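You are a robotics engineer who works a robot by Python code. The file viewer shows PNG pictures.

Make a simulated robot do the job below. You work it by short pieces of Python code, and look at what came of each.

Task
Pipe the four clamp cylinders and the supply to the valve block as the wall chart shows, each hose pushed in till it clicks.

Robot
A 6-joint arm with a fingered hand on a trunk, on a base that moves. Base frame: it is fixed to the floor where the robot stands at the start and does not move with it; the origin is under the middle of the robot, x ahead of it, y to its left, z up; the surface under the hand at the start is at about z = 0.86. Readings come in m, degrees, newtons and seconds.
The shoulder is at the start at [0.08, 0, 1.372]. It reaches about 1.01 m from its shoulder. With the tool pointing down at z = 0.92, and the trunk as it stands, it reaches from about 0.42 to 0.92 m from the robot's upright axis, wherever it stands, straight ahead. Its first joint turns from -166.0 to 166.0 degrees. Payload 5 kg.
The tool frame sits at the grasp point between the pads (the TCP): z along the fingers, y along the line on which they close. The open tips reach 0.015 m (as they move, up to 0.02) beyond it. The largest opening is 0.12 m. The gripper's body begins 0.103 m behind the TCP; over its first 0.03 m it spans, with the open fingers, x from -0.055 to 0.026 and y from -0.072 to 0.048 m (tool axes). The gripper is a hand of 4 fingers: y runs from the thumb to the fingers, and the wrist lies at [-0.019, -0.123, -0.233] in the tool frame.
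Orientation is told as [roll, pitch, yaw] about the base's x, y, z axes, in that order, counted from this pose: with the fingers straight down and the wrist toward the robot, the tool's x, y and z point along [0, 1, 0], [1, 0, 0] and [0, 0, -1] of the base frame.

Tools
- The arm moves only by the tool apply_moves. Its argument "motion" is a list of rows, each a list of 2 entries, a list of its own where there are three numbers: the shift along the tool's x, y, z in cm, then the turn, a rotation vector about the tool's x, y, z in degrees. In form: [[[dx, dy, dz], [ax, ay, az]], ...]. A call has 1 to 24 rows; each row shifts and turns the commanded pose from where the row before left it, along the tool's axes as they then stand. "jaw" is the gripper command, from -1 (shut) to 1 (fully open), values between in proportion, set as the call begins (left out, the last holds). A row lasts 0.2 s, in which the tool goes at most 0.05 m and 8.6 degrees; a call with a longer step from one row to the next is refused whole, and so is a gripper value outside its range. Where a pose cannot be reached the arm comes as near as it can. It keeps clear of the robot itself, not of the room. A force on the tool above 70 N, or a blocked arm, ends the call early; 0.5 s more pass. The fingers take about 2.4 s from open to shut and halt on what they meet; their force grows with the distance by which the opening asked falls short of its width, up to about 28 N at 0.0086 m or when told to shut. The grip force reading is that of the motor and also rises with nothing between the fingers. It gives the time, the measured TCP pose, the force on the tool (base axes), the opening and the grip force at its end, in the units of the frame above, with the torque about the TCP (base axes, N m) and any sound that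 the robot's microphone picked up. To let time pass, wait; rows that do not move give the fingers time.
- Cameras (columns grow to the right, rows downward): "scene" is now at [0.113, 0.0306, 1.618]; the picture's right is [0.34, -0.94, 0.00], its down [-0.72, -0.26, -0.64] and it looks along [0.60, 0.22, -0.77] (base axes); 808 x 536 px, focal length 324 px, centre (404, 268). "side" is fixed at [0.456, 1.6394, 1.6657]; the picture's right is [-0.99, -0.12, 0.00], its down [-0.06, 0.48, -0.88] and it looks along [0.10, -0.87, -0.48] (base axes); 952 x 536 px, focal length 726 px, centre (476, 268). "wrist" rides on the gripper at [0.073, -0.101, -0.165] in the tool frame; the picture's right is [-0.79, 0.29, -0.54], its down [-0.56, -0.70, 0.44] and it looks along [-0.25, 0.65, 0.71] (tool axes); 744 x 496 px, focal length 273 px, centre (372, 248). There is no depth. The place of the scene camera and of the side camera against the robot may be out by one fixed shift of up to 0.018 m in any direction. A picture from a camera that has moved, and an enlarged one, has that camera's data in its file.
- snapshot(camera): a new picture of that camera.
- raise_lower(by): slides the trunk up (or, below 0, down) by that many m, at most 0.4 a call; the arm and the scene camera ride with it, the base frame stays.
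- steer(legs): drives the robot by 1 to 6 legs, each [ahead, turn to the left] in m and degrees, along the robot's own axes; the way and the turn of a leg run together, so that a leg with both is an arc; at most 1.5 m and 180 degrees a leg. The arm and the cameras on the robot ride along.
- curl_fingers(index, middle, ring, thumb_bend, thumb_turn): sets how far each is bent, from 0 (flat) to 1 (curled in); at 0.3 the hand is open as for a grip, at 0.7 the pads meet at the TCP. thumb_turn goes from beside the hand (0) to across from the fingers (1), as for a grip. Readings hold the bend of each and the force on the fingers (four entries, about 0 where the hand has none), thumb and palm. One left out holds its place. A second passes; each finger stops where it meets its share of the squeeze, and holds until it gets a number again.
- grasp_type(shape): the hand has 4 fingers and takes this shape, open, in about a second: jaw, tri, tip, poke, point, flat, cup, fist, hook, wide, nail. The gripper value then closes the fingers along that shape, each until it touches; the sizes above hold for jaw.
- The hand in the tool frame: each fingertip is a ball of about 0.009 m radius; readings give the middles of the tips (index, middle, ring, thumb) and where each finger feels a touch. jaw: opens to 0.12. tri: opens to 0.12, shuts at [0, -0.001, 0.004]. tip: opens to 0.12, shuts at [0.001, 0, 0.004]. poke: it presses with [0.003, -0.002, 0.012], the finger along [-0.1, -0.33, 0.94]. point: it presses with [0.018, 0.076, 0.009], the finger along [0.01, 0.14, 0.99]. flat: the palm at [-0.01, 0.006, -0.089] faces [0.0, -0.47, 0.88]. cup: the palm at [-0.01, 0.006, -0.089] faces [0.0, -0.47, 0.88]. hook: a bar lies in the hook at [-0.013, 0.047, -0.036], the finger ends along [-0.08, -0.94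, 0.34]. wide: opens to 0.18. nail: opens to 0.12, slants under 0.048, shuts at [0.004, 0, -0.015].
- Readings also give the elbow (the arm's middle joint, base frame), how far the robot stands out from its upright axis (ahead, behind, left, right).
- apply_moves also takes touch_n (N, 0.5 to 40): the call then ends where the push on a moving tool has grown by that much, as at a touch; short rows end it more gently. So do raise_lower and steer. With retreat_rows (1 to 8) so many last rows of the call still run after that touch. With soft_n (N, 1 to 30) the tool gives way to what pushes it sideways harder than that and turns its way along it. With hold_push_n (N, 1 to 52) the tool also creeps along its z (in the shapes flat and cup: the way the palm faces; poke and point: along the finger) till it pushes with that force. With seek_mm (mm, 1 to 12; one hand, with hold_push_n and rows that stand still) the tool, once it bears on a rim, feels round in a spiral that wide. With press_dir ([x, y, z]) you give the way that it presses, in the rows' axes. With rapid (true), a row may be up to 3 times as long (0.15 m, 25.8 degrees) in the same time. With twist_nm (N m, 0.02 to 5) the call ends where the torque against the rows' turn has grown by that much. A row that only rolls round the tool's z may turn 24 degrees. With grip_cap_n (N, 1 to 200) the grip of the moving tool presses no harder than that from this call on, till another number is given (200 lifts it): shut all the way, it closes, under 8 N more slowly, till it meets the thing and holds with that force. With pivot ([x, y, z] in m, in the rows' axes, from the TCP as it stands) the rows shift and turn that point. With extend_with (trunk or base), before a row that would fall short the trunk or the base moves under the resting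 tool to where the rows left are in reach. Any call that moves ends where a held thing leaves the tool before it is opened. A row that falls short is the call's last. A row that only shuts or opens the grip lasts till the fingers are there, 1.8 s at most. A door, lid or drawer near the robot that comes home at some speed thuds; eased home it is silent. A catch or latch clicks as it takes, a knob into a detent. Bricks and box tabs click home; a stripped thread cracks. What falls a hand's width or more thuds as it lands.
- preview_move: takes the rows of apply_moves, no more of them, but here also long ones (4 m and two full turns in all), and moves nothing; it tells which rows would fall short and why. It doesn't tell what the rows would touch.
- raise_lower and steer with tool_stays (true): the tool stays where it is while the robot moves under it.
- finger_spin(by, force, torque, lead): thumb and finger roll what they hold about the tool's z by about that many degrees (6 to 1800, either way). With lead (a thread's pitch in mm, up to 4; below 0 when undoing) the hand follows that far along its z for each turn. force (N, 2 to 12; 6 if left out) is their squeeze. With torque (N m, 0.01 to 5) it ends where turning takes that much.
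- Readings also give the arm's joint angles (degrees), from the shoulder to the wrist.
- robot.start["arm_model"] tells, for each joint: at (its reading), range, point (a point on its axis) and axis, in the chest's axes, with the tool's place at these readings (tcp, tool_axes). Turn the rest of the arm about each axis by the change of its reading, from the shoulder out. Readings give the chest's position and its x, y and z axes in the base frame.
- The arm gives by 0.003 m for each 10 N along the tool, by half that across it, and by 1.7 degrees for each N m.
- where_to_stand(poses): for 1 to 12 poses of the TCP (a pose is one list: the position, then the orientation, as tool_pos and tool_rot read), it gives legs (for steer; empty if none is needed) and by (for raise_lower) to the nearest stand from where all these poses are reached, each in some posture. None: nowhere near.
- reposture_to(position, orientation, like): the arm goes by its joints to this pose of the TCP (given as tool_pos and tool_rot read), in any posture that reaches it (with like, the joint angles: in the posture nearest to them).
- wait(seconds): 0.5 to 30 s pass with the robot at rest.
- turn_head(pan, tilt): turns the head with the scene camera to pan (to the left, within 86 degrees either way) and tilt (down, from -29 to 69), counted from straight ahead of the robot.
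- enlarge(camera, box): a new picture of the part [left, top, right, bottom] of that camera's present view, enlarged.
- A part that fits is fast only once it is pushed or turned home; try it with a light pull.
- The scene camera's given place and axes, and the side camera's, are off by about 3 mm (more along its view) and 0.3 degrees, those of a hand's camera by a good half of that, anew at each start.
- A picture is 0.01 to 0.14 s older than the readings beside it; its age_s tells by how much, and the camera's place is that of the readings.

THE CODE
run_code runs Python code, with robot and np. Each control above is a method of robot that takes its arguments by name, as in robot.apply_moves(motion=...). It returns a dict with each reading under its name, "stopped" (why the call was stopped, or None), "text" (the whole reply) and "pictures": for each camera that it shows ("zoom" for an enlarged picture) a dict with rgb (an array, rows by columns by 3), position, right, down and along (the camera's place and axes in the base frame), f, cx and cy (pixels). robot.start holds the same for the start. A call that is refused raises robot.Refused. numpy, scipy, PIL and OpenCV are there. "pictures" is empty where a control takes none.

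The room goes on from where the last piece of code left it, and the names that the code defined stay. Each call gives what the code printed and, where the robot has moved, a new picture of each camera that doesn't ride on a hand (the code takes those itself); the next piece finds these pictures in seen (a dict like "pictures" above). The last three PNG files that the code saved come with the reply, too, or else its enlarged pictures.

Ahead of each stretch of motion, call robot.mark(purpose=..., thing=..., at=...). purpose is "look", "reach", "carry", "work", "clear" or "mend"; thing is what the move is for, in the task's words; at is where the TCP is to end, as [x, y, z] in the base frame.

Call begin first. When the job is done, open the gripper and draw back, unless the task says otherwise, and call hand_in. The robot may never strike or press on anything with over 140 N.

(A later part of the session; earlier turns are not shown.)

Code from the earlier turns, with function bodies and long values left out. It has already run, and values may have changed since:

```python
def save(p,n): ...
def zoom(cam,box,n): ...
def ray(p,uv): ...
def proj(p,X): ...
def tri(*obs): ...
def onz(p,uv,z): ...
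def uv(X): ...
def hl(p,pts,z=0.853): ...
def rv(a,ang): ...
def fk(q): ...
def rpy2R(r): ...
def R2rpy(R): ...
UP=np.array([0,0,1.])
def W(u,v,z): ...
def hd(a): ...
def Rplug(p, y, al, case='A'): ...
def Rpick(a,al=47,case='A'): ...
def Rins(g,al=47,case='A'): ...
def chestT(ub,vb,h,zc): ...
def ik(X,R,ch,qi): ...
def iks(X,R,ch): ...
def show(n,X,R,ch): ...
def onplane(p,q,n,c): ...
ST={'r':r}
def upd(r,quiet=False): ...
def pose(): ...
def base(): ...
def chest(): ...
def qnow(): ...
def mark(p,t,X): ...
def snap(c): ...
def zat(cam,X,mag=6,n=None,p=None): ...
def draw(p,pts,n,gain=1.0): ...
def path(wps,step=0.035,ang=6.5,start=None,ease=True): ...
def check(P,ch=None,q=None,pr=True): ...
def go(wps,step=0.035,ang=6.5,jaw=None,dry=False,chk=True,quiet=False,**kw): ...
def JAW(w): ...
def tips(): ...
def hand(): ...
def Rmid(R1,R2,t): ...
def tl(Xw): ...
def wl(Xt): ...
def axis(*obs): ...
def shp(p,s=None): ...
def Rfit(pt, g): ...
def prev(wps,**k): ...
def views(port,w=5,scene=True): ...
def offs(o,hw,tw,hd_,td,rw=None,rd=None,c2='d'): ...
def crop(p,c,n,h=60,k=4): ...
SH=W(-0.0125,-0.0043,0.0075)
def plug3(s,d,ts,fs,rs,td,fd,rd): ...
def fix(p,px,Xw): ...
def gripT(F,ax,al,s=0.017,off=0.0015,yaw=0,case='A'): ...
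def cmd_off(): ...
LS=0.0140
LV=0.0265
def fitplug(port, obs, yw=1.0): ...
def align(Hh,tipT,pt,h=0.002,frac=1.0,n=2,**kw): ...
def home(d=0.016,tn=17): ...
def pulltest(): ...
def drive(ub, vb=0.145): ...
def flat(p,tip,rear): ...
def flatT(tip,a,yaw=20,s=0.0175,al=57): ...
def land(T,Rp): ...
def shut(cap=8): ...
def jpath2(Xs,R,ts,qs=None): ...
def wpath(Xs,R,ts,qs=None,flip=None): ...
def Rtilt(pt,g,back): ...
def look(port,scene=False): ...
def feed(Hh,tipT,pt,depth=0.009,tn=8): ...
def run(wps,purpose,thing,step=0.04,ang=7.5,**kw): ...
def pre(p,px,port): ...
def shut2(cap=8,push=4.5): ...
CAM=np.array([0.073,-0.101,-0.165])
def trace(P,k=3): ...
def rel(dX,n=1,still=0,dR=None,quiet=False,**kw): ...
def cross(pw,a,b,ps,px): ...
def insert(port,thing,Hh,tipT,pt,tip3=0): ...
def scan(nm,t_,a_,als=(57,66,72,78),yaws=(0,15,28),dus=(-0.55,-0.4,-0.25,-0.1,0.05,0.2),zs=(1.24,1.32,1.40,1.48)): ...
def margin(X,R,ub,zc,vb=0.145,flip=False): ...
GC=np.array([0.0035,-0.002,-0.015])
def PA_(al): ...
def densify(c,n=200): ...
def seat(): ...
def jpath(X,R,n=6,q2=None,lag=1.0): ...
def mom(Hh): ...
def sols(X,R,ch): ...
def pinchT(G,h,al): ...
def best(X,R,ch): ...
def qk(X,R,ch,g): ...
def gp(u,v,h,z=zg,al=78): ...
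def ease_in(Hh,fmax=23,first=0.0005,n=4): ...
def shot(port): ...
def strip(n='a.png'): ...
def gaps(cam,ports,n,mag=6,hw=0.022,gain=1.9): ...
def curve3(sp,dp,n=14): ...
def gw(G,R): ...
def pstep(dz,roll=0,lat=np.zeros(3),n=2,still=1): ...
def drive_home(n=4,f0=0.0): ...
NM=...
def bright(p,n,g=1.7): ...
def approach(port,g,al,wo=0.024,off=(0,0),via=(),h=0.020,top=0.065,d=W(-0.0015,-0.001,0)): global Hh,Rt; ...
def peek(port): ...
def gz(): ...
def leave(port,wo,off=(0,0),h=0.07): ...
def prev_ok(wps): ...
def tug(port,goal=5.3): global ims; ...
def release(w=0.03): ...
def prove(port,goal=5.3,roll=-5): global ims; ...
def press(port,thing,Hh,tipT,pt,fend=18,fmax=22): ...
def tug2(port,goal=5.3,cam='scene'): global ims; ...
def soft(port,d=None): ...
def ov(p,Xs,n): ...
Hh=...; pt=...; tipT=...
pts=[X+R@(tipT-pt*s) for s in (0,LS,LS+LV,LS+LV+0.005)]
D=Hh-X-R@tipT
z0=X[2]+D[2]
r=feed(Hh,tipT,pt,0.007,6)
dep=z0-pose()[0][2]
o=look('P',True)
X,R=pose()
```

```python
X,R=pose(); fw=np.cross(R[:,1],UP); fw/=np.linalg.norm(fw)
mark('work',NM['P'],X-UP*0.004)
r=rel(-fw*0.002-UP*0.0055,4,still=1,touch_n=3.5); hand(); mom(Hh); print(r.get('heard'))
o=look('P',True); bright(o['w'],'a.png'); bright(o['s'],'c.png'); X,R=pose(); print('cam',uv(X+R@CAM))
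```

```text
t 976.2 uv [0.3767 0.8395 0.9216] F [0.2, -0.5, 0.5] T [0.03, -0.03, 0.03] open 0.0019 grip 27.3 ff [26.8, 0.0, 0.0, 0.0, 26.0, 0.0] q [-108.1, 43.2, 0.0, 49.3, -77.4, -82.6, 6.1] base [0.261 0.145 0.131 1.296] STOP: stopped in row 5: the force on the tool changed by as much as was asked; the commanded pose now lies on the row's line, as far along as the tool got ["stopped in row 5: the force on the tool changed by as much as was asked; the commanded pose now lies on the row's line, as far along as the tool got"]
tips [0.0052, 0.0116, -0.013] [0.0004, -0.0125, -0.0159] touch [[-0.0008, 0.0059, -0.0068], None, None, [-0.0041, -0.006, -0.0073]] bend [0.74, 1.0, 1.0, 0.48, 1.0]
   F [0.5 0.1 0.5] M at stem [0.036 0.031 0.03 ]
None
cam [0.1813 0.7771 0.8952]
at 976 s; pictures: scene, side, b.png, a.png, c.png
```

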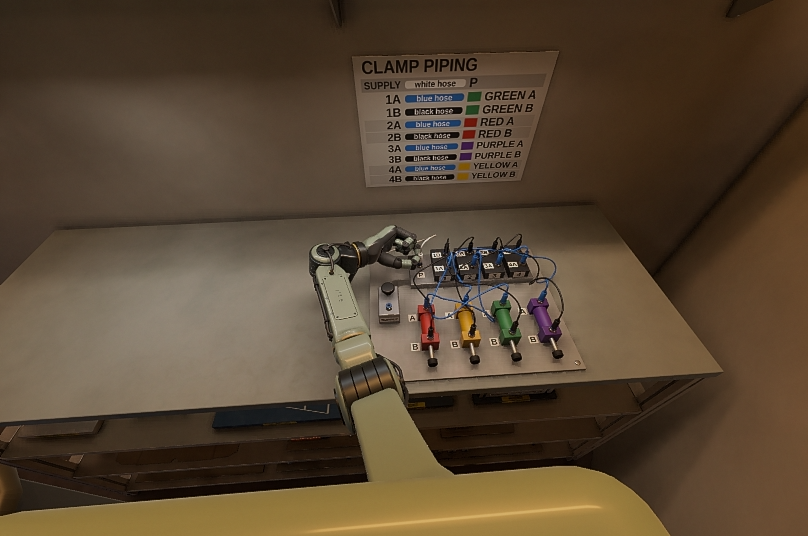

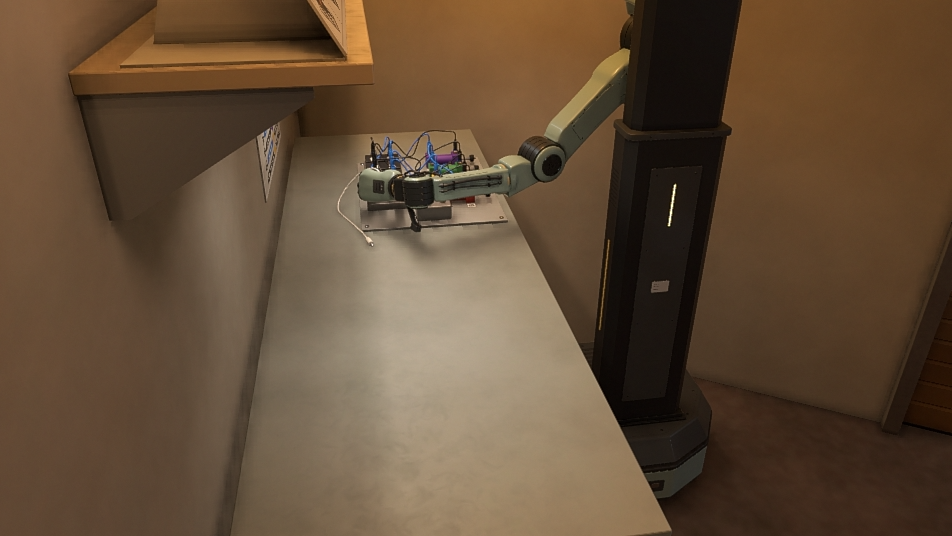

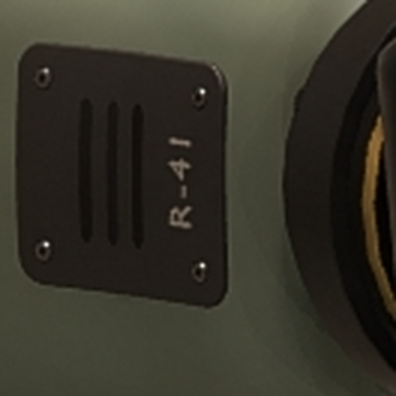

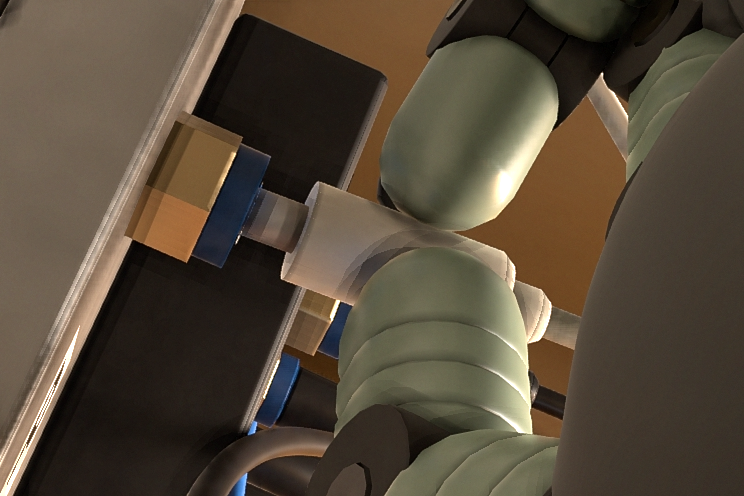

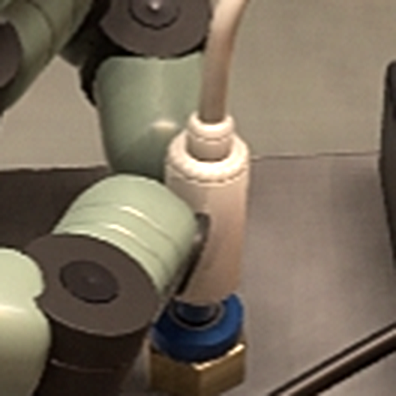

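```python
Rt=Rfit(PA_(58),-12); G=Hh+UP*0.0228+hd(-12)*0.0003
mark('reach',NM['P'],G-Rt@GC)
release(0.021)
go([gw(G,Rt)],step=0.01,ang=5,chk=False,touch_n=6); hand()
o=look('P',True); bright(o['w'],'a.png'); bright(o['s'],'c.png'); X,R=pose(); print('cam',uv(X+R@CAM),'G',uv(X+R@GC-Hh))
```

```text
opened 0.0219 [0.7, -0.4, 0.1] 977.8
t 979.5 uv [0.3825 0.837  0.9164] F [-0.2, -0.6, -0.2] T [0.01, 0.03, 0.0] open 0.0219 grip 0.1 ff [0.1, 0.1, 0.0, 0.0, 0.0, 0.0] q [-105.1, 40.3, 0.0, 64.1, -62.0, -83.6, 1.3] base [0.261 0.145 0.131 1.296] STOP: None []
tips [0.0043, 0.0201, -0.015] [0.0032, -0.0214, -0.0165] touch None bend [0.72, 0.93, 0.95, 0.48, 1.0]
cam [0.187  0.775  0.9423] G [-0.0015 -0.0003  0.0215]
at 980 s; pictures: scene, side, b.png, a.png, c.png
```

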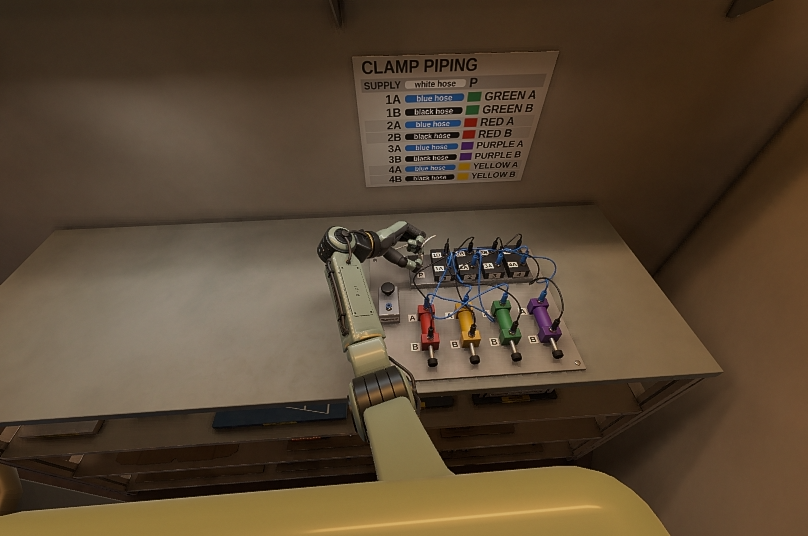

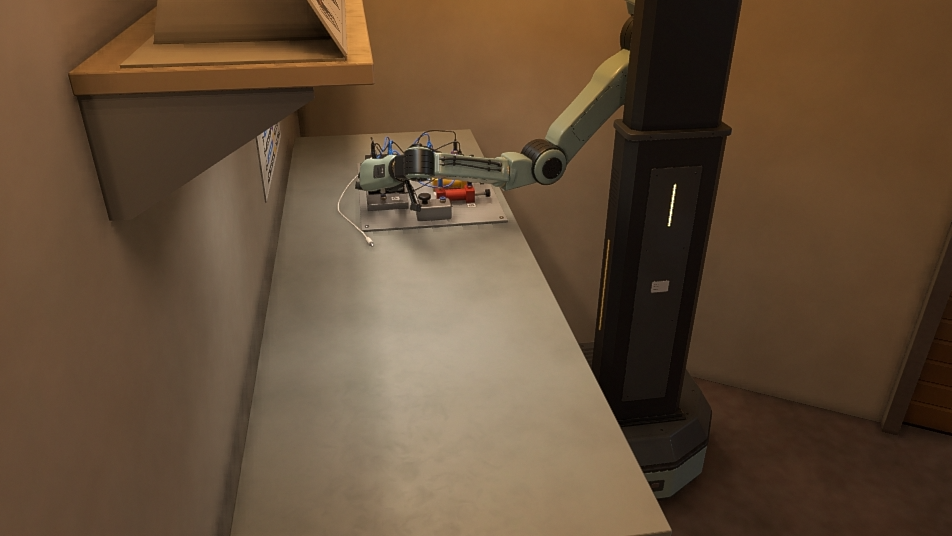

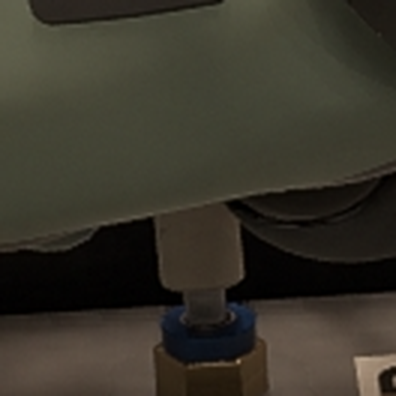

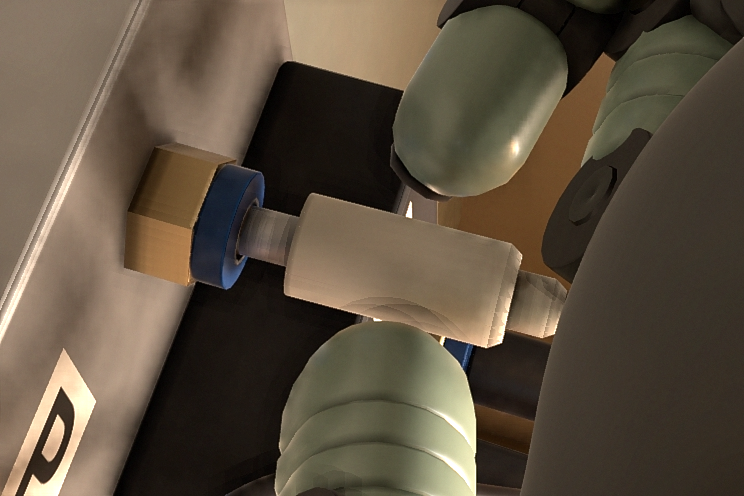

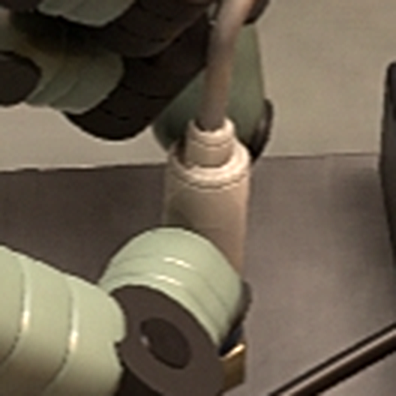

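```python
mark('work',NM['P'],pose()[0]-UP*0.006)
rel(W(0.0018,0.0005,0.001),1,quiet=True)
r=rel([0,0,0],1,jaw=-1.0,grip_cap_n=200,quiet=True); hand(); F,M=mom(Hh)
def home(F,first=0.009,fend=18,fmax=22):
    r,F,m=pstep(first,4,np.clip(F*[1,1,0]/5000,-0.001,0.001),n=3); got=bool(r.get('heard'))
    for i in range(5):
        if (got and F[2]>fend-3) or F[2]>fmax or abs(r['fingertips'][0][1]-r['fingertips'][3][1])<0.018: break
        r,F,m=pstep(0.0035,float(np.clip(m/0.03,-3,3)),np.clip(F*[1,1,0]/5000,-0.001,0.001)); got=got or bool(r.get('heard'))
    hand(); return got
f=r['fingertips']
if f[0][1]-f[3][1]>0.022: print(home(F))
o=look('P',True); bright(o['w'],'a.png'); bright(o['s'],'c.png')
```

```text
tips [0.0066, 0.0078, -0.0145] [0.002, -0.0152, -0.0173] touch [[0.0053, 0.0022, -0.0151], None, None, [0.0029, -0.0093, -0.0167]] bend [0.75, 0.97, 0.98, 0.48, 1.0]
   F [-0.4  2.5 -0.6] M at stem [-0.018 -0.02   0.019]
G [0.0008 0.0017 0.0193] F [ 0.4  1.8 10.7] Mg 0.046 None  thumb [0.0011, -0.0165, -0.0176]
G [-0.0001  0.0027  0.0183] F [ 0.1 -0.  13.4] Mg 0.049 None  thumb [-0.0015, -0.016, -0.0181]
G [-0.0001  0.002   0.0181] F [ 0.   0.  14.3] Mg 0.031 None  thumb [-0.0015, -0.016, -0.0181]
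G [0.0001 0.002  0.0116] F [ 0.9  2.1 13.7] Mg 0.068 snap  thumb [-0.0016, -0.0155, -0.0186]
G [-0.0009  0.0026  0.0107] F [-0.6 -1.8 18.1] Mg -0.029 None  thumb [-0.0036, -0.0148, -0.0178]
tips [0.0055, 0.0073, -0.0157] [-0.0036, -0.0148, -0.0178] touch [[0.0037, 0.0014, -0.015], None, None, [-0.0013, -0.0088, -0.0148]] bend [0.76, 1.0, 1.0, 0.48, 1.0]
True
at 986 s; pictures: scene, side, b.png, a.png, c.png
```

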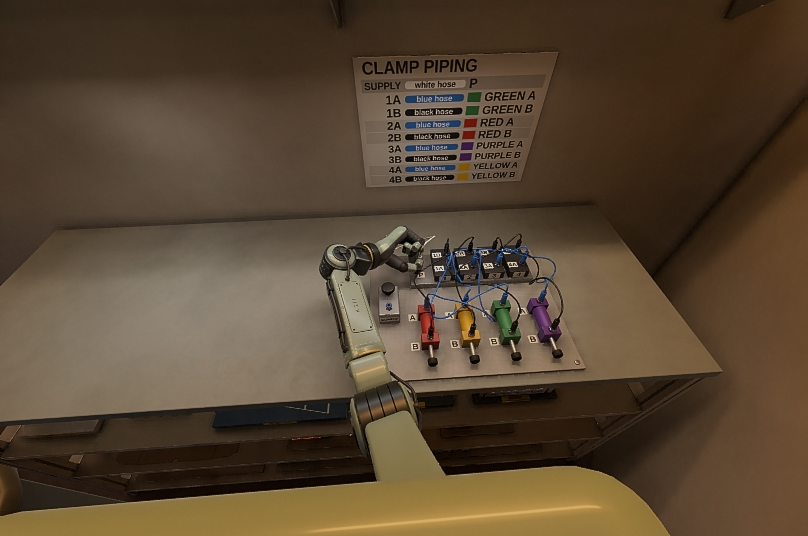

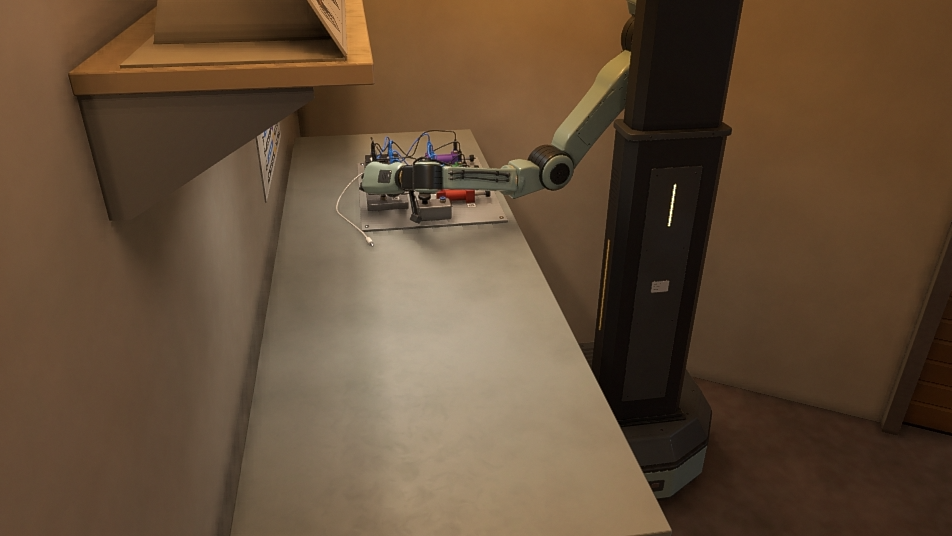

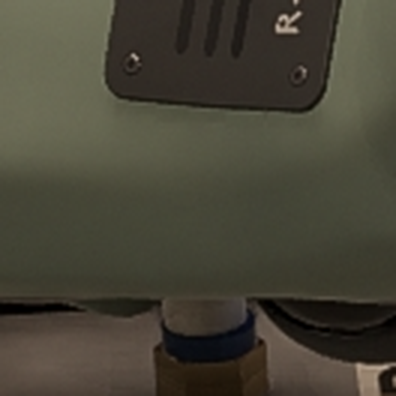

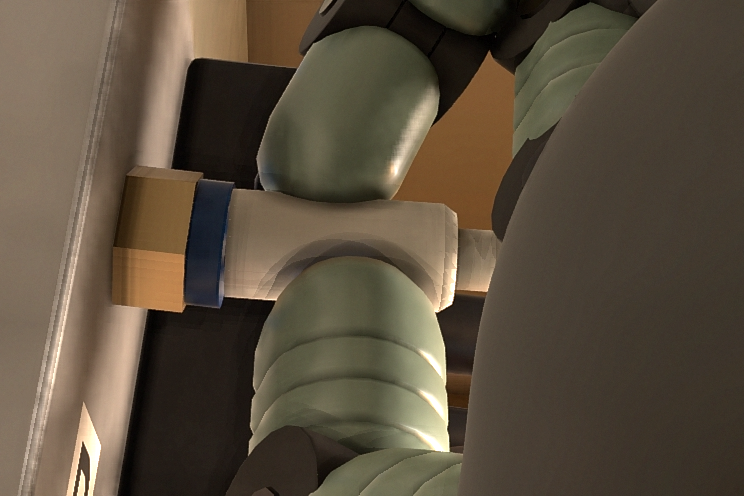

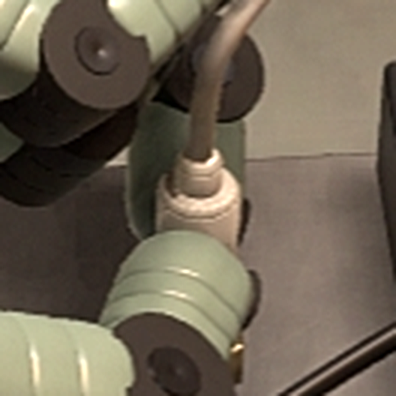

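```python
mark('work',NM['P'],pose()[0]+UP*0.004)
print(prove('P',roll=-6))
d_=zat('side',W(0.17,0.9,0.866)-SH,6,'b.png')
```

```text
G [-0.0001  0.0018  0.0137] F [-2.  -1.2  5.7] Mg 0.129 None  thumb [-0.0009, -0.0161, -0.0185]
G [-0.0004  0.0015  0.014 ] F [-0.1  1.6  0.9] Mg 0.091 None  thumb [-0.0009, -0.0161, -0.0185]
G [0.0009 0.0016 0.0132] F [-2.4  0.5  0.7] Mg 0.105 None  thumb [0.0002, -0.0159, -0.0177]
G [0.0005 0.0029 0.0148] F [-2.3 -1.5 -5.7] Mg 0.055 None  thumb [0.0012, -0.0171, -0.0173]
   F [-2.3 -1.5 -5.7] M at stem [ 0.05  -0.124  0.002]
True
at 989 s; pictures: scene, side, c.png, b.png
```

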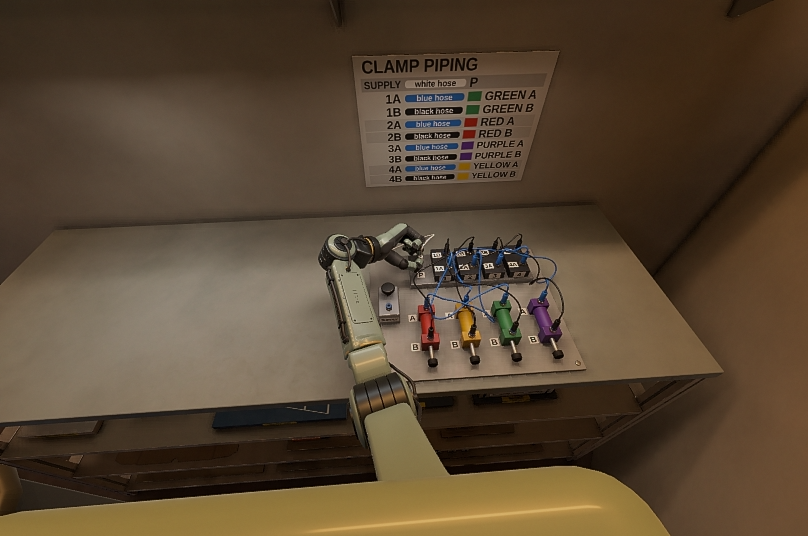

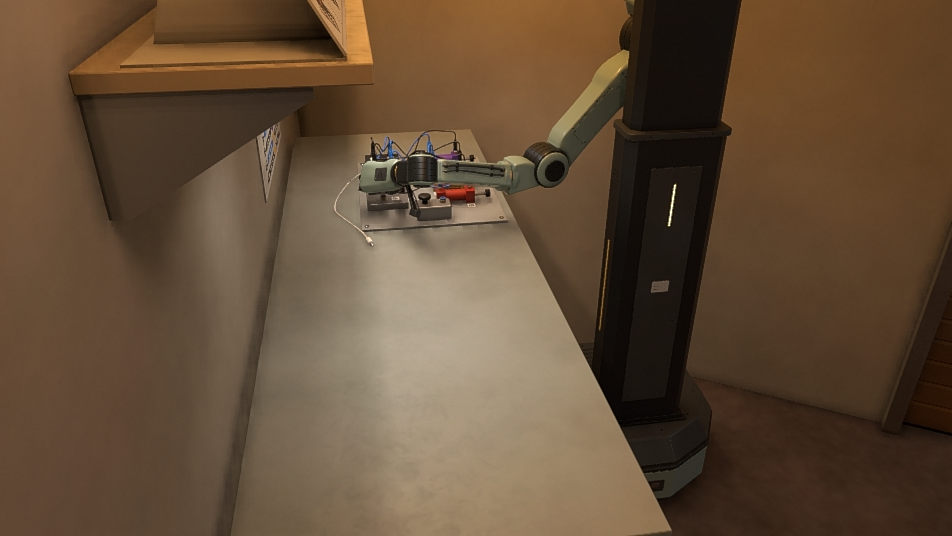

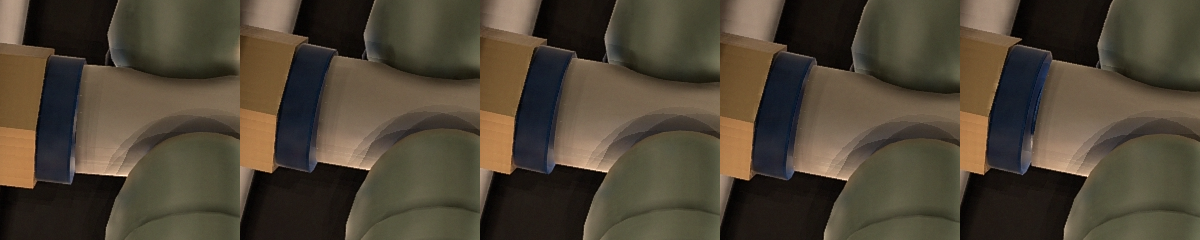

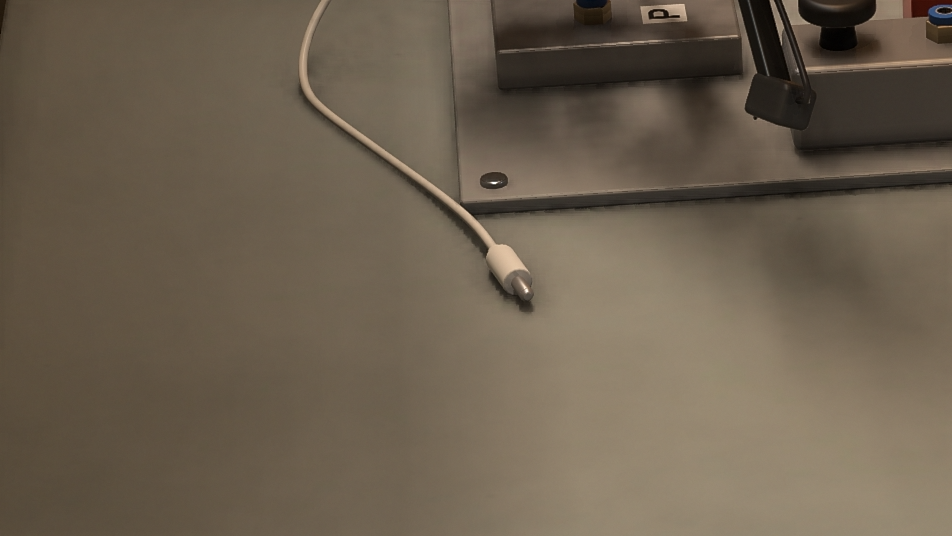

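```python
ims=[]; shot('P')
r,F,m=pstep(-0.0008,0,W(-0.0012,-0.0004,0),n=1,still=3); shot('P'); mom(Hh); strip('c.png')
```

```text
G [0.0008 0.0037 0.0165] F [-0.1 -1.  -4.3] Mg 0.085 None  thumb [0.0012, -0.0171, -0.0173]
   F [-0.1 -1.  -4.3] M at stem [ 0.073 -0.09  -0.006]
at 990 s; pictures: scene, side, c.png
```

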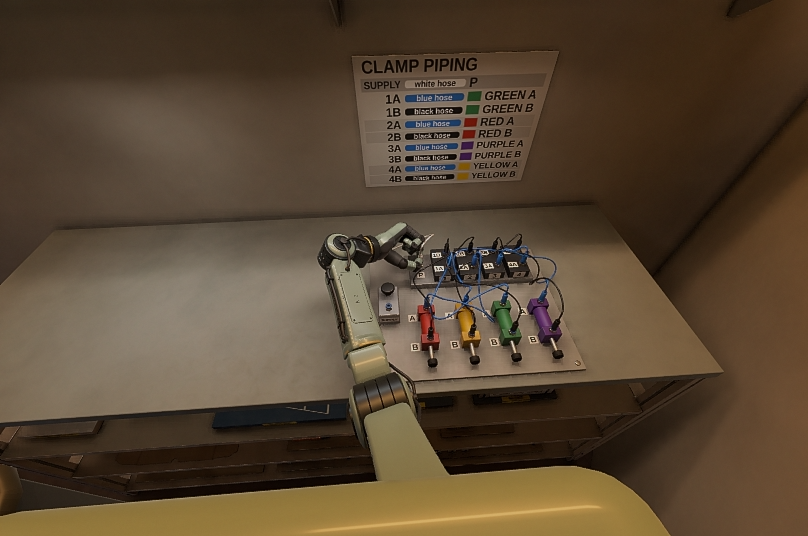

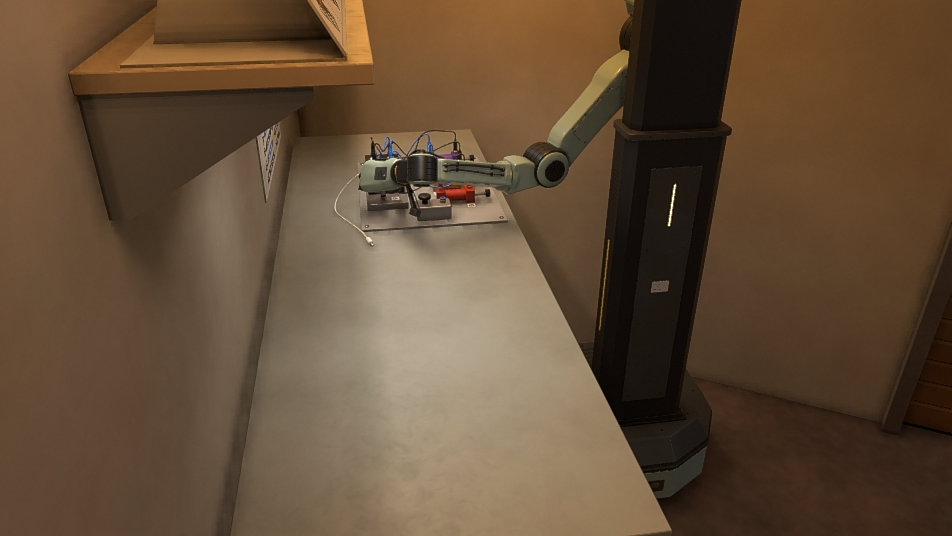

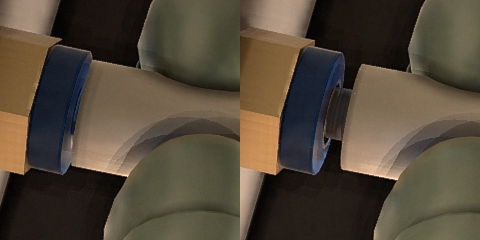

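```python
mark('mend',NM['P'],pose()[0]+UP*0.014)
ims=[]
r,F,m=pstep(-0.0005,0,W(0.0016,0.0003,0),n=1,still=2); shot('P'); mom(Hh)
r,F,m=pstep(-0.001,0,W(0,0,0),n=1,still=2); shot('P'); mom(Hh)
r,F,m=pstep(-0.001,0,W(0,0,0),n=1,still=2); shot('P'); mom(Hh)
strip('c.png')
```

```text
G [0.0011 0.0037 0.0165] F [-0.5  0.  -4.8] Mg 0.039 None  thumb [0.0012, -0.0171, -0.0173]
   F [-0.5  0.  -4.8] M at stem [ 0.006 -0.074  0.002]
G [0.0002 0.0037 0.0179] F [-1.6  0.3 -4.8] Mg 0.099 None  thumb [0.0012, -0.0171, -0.0173]
   F [-1.6  0.3 -4.8] M at stem [ 0.063 -0.104  0.019]
G [0.0013 0.0015 0.0238] F [ 1.3  1.5 -1. ] Mg 0.005 None  thumb [0.0002, -0.0159, -0.0168]
   F [ 1.3  1.5 -1. ] M at stem [-0.038  0.036  0.023]
at 992 s; pictures: scene, side, c.png
```

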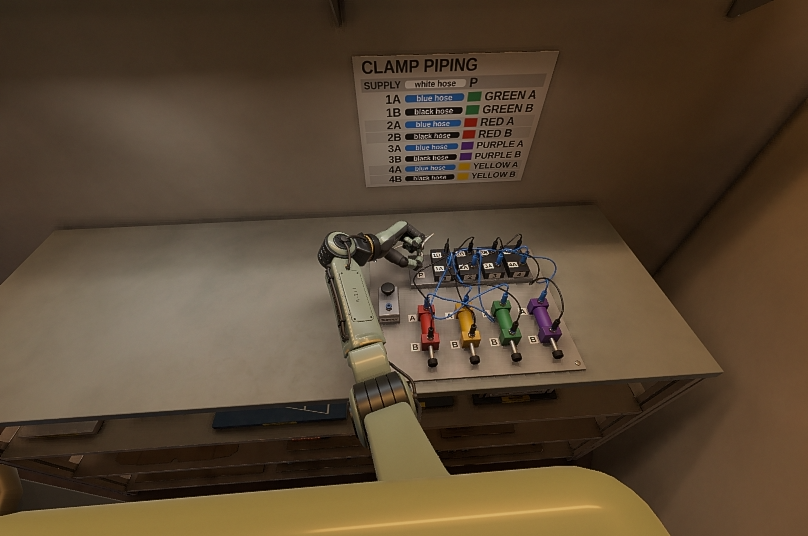

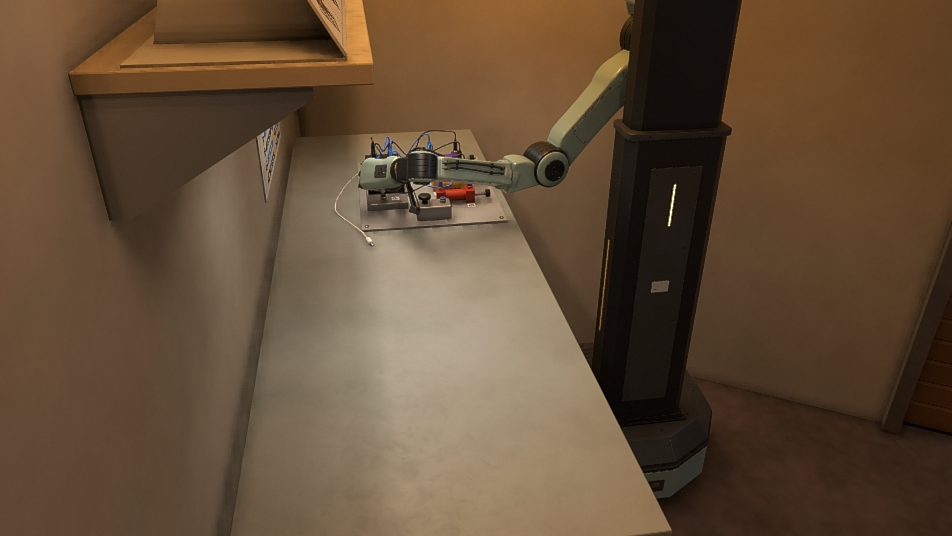

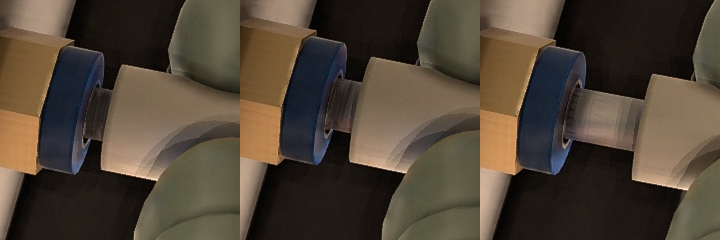

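```python
r=rel(UP*0.0095,3,still=1); print(r.get('heard')); hand()
o=look('P',True); bright(o['w'],'a.png'); bright(o['d'],'b.png'); bright(o['s'],'c.png')
```

```text
t 993.1 uv [0.3835 0.839  0.9259] F [-0.8, -0.2, 0.5] T [-0.01, 0.02, 0.0] open 0.0026 grip 28.2 ff [26.9, 0.1, 0.0, 0.0, 24.7, 0.0] q [-105.4, 38.9, 0.0, 66.7, -64.2, -82.1, 3.7] base [0.261 0.145 0.131 1.296] STOP: None ['heard: pop']
pop
tips [0.0058, 0.0068, -0.0155] [0.0002, -0.0159, -0.0168] touch [[0.005, 0.0016, -0.0146], None, None, [0.0012, -0.0095, -0.0141]] bend [0.76, 1.0, 1.0, 0.48, 1.0]
at 993 s; pictures: scene, side, a.png, b.png, c.png
```

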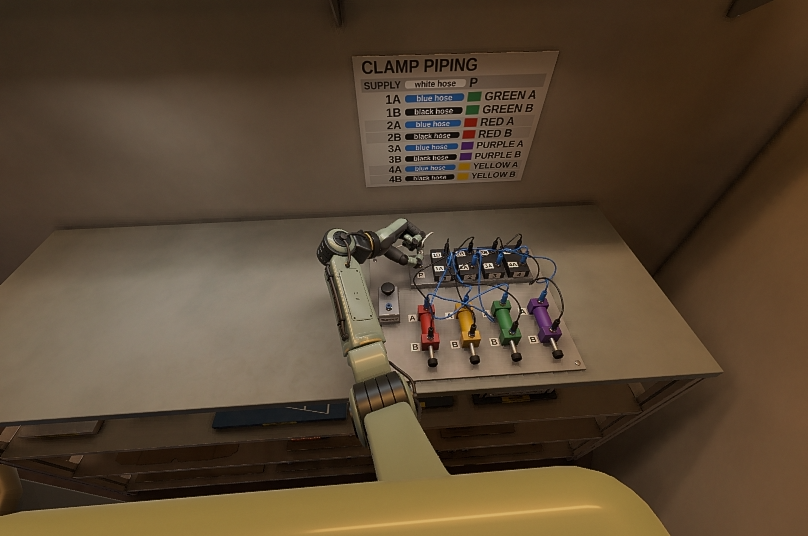

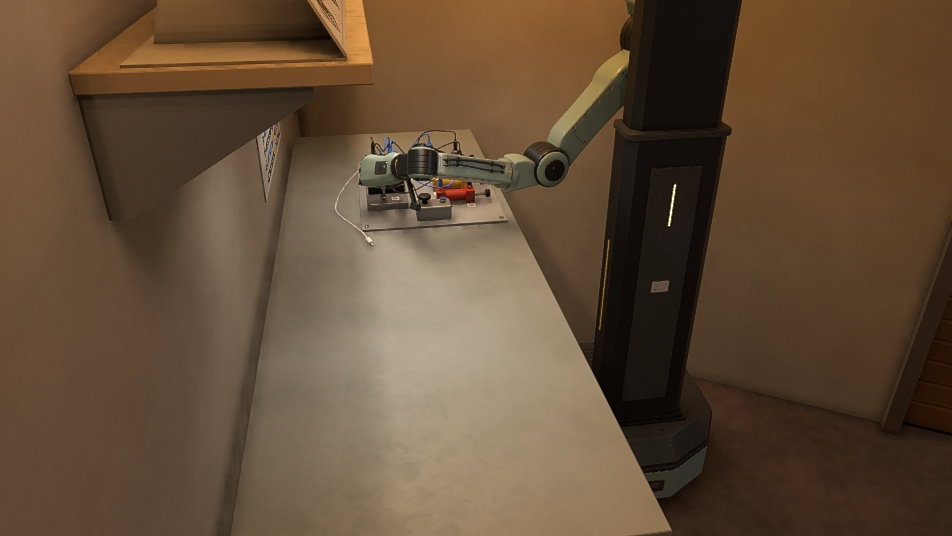

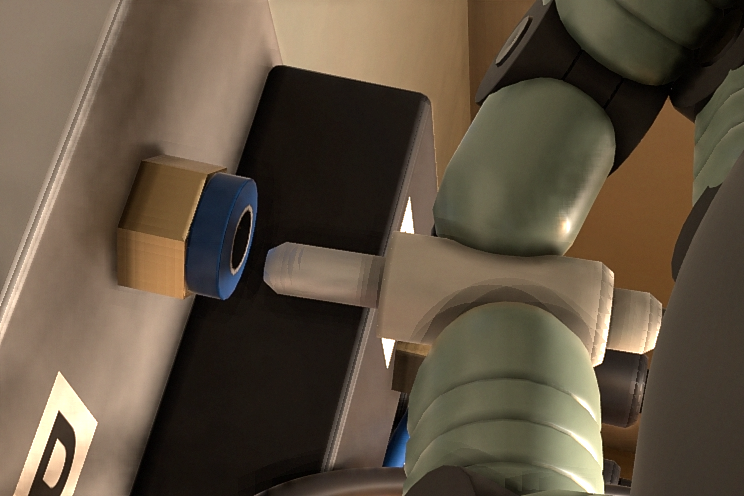

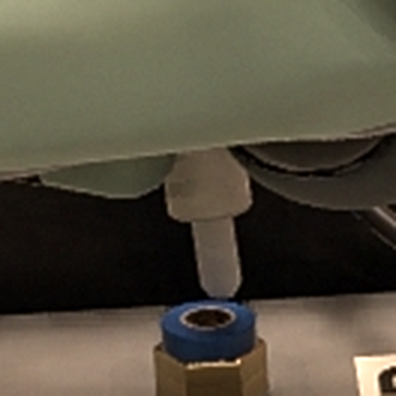

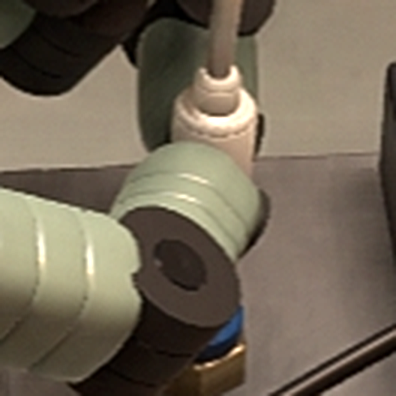

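```python
Hh,tipT,pt=fitplug('P',[(o['w'],0,(242,239),{0:(265,266),LS:(385,284),LS+LV+0.005:(656,322)}),(o['d'],1,(207,317),{0:(222,292),LS:(211,203)}),(o['s'],1,(197,310),{LS+LV+0.005:(219,77),LS+LV:(216,106)})])
mark('mend',NM['P'],pose()[0])
align(Hh,tipT,pt,0.003,0.9,2,touch_n=4); hand()
o=look('P',True); bright(o['w'],'a.png'); bright(o['d'],'b.png'); bright(o['s'],'c.png')
X,R=pose(); print('cam',uv(X+R@CAM))
```

```text
tipT [ 0.0238 -0.0082  0.0014] alpha 57.3 skew -8.6 sd [0.3 0.4 0.7 1.1 0.7] chi 2.4 grip from front 0.0132 off 0.0035
hole [0.3698 0.8373 0.9011] map diff [ 0.0007 -0.0019  0.0001] hole-tip [-0.0011  0.0023 -0.0033] axis [-0.0068 -0.075  -0.9972]
t 993.8 uv [0.3832 0.8408 0.9282] F [0.6, 0.1, -0.6] T [-0.02, -0.04, 0.01] open 0.0026 grip 27.9 ff [27.0, 0.0, 0.0, 0.0, 24.8, 0.0] q [-105.7, 37.7, 0.0, 67.8, -65.9, -80.7, 6.9] base [0.261 0.145 0.131 1.296] STOP: None []
tips [0.0058, 0.0068, -0.0155] [0.0002, -0.0159, -0.0168] touch [[0.0052, 0.0016, -0.0137], None, None, [0.0007, -0.0103, -0.014]] bend [0.76, 1.0, 1.0, 0.48, 1.0]
cam [0.1872 0.7766 0.9419]
at 994 s; pictures: scene, side, a.png, b.png, c.png
```

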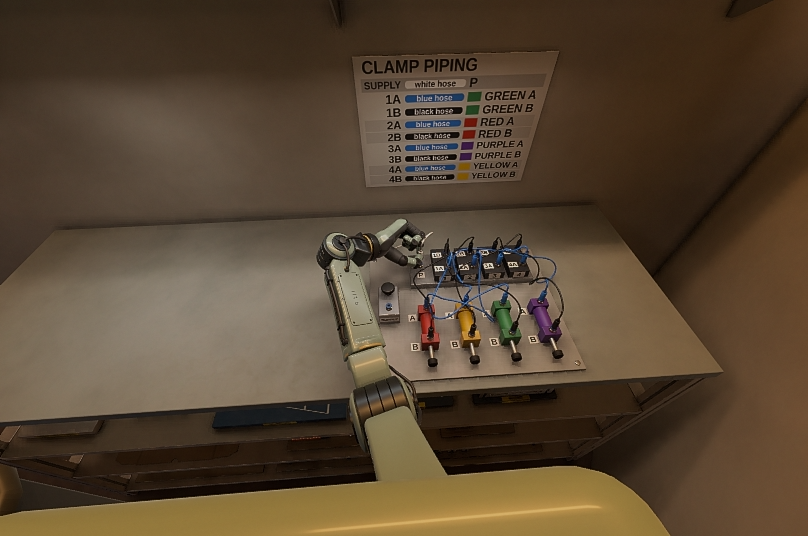

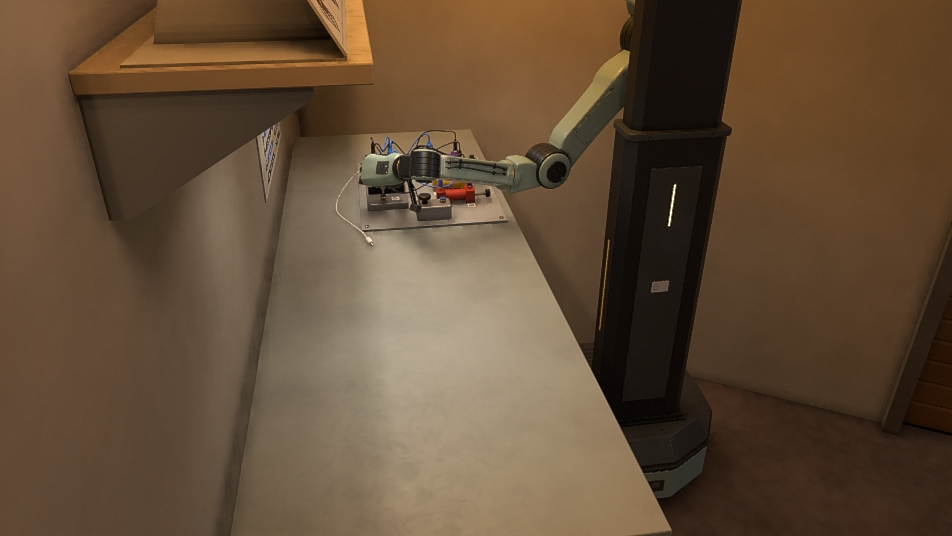

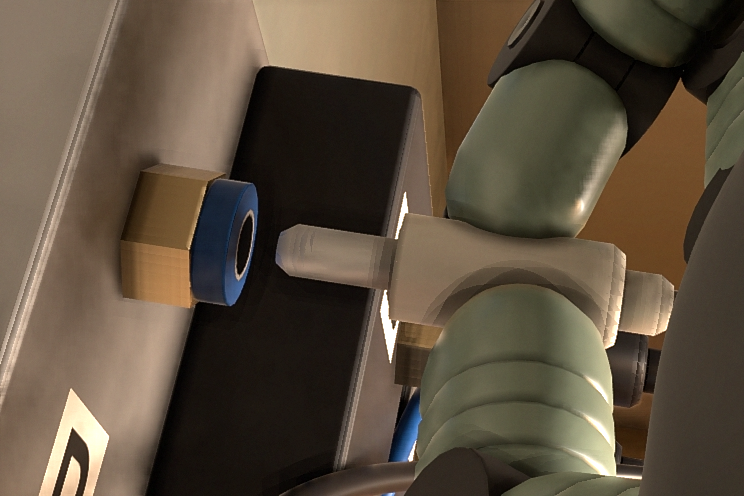

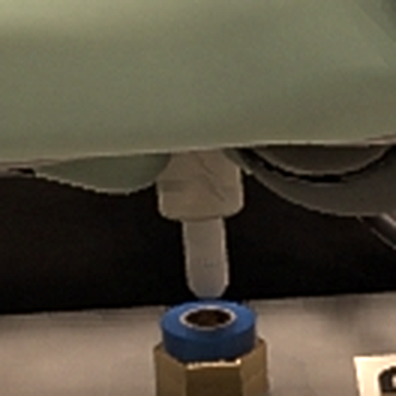

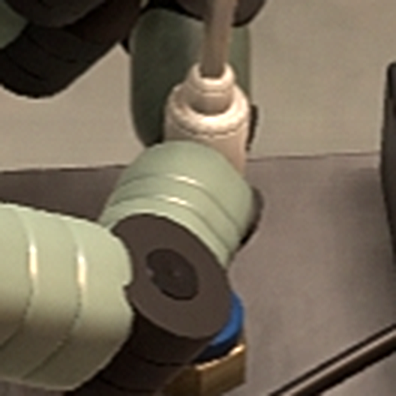

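```python
Hh,tipT,pt=fitplug('P',[(o['w'],0,(245,243),{0:(277,247),LS:(397,265),LS+LV+0.005:(668,305)}),(o['d'],1,(207,317),{0:(208,292),LS:(203,203)}),(o['s'],1,(197,310),{LS+LV+0.005:(211,75),LS+LV:(209,104)})])
ok=press('P',NM['P'],Hh,tipT,pt); print(ok)
o=look('P',True); bright(o['w'],'a.png'); bright(o['s'],'c.png')
```

```text
tipT [ 0.0258 -0.0094  0.0011] alpha 58.1 skew -8.7 sd [0.3 0.4 0.7 1.1 0.7] chi 2.8 grip from front 0.0149 off 0.0027
hole [0.3696 0.8376 0.9009] map diff [ 0.0005 -0.0016 -0.0001] hole-tip [ 0.0005  0.0001 -0.004 ] axis [-0.0176 -0.0126 -0.9998]
t 996.1 uv [0.383  0.84   0.9151] F [1.0, -0.9, 2.4] T [-0.01, -0.01, -0.01] open 0.001 grip 27.7 ff [28.0, 0.0, 0.0, 0.0, 25.3, 0.1] q [-105.8, 37.4, 0.0, 66.2, -66.6, -79.7, 9.2] base [0.261 0.145 0.131 1.296] STOP: None []
tips [0.0067, 0.0072, -0.0133] [-0.0007, -0.0163, -0.0172] touch [[0.0046, 0.0015, -0.0128], None, None, [0.0009, -0.0091, -0.0121]] bend [0.75, 1.0, 1.0, 0.48, 1.0]
depth 0.0091 None
   F [1.1 0.7 2.4] M at stem [-0.    -0.024 -0.003]
G [-0.0019  0.0033  0.0156] F [ 1.2 -0.3 12. ] Mg 0.001 None  thumb [-0.0033, -0.0159, -0.0171]
G [-0.001   0.0043  0.0111] F [ 0.3 -1.3 12.4] Mg -0.011 snap  thumb [-0.0033, -0.0159, -0.0171]
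G [-0.001   0.0042  0.0108] F [ 0.8 -2.3 17.4] Mg -0.006 None  thumb [-0.0033, -0.0159, -0.0171]
tips [0.0067, 0.0072, -0.0133] [-0.0033, -0.0159, -0.0171] touch [[0.0036, 0.0005, -0.0113], None, None, [0.0001, -0.0101, -0.0123]] bend [0.76, 1.0, 1.0, 0.48, 1.0]
True
at 998 s; pictures: scene, side, b.png, a.png, c.png
```

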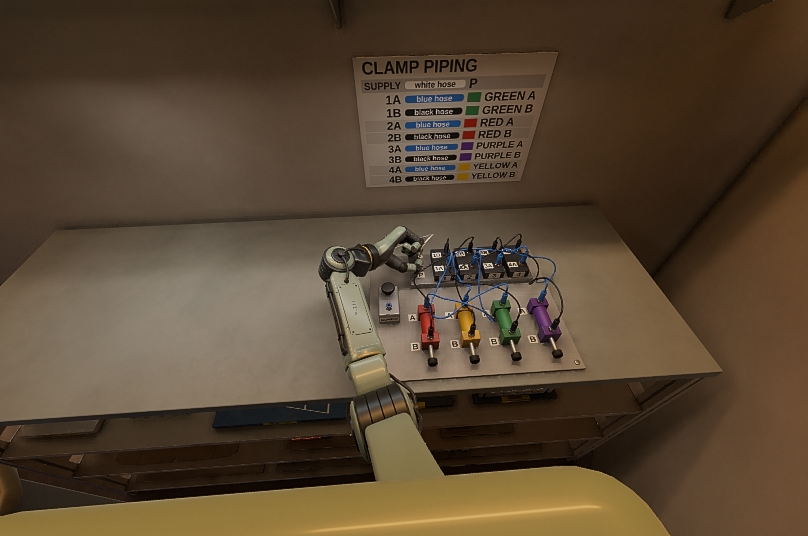

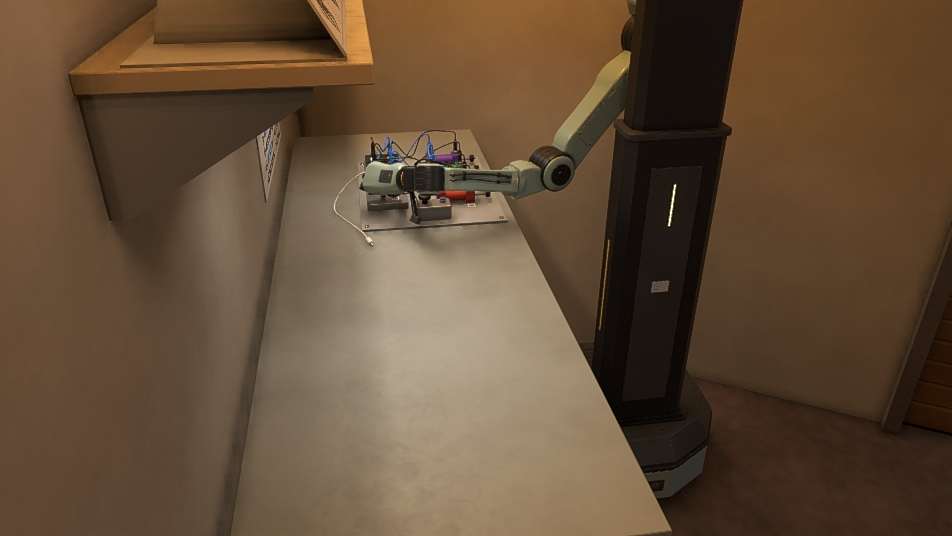

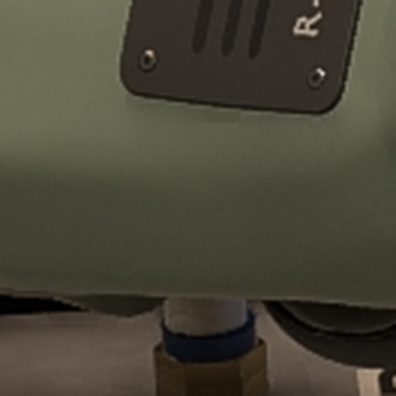

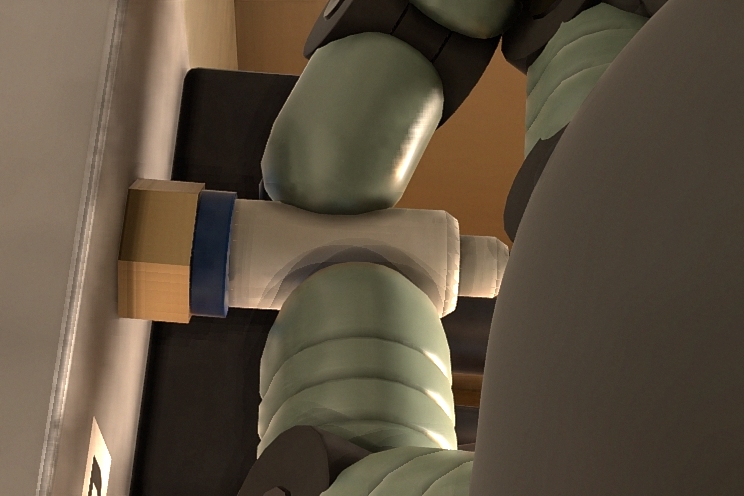

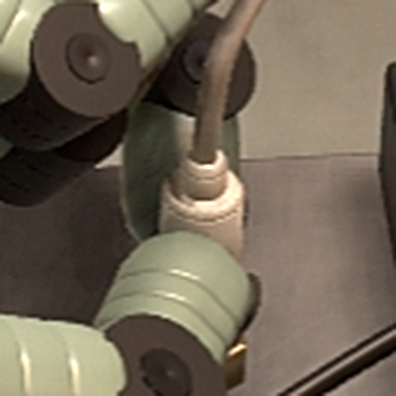

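```python
def prove2(port,goal=7.3,roll=-4):
    global ims
    ims=[]; shot(port); F=np.array(ST['r']['ft_force'])
    r,F,m=pstep(-(F[2]+1)/1700,roll,np.clip(F*[1,1,0]/3000,-0.001,0.001),n=3,still=1); shot(port); z1=gz()
    for i in range(6):
        if F[2]<-goal or gz()-z1>0.0035: break
        r,F,m=pstep(-float(np.clip((goal+0.8+F[2])/2800,0.0007,0.003)),0,np.clip(F*[1,1,0]/3000,-0.001,0.001),n=1,still=2); shot(port)
    mom(Hh); strip('c.png'); return F[2]<-goal
mark('work',NM['P'],pose()[0]+UP*0.004)
print(prove2('P'))
```

```text
G [-0.0014  0.0039  0.0118] F [-0.7  2.8 -1.4] Mg 0.115 None  thumb [-0.0015, -0.0161, -0.0172]
G [-0.0002  0.0033  0.0128] F [ 0.   1.5 -5.3] Mg 0.075 None  thumb [-0.0014, -0.0162, -0.0156]
G [-0.0001  0.0035  0.0132] F [-0.9 -0.6 -8.2] Mg 0.054 None  thumb [-0.0012, -0.0176, -0.016]
   F [-0.9 -0.6 -8.2] M at stem [ 0.029 -0.05  -0.006]
True
at 1001 s; pictures: scene, side, c.png
```

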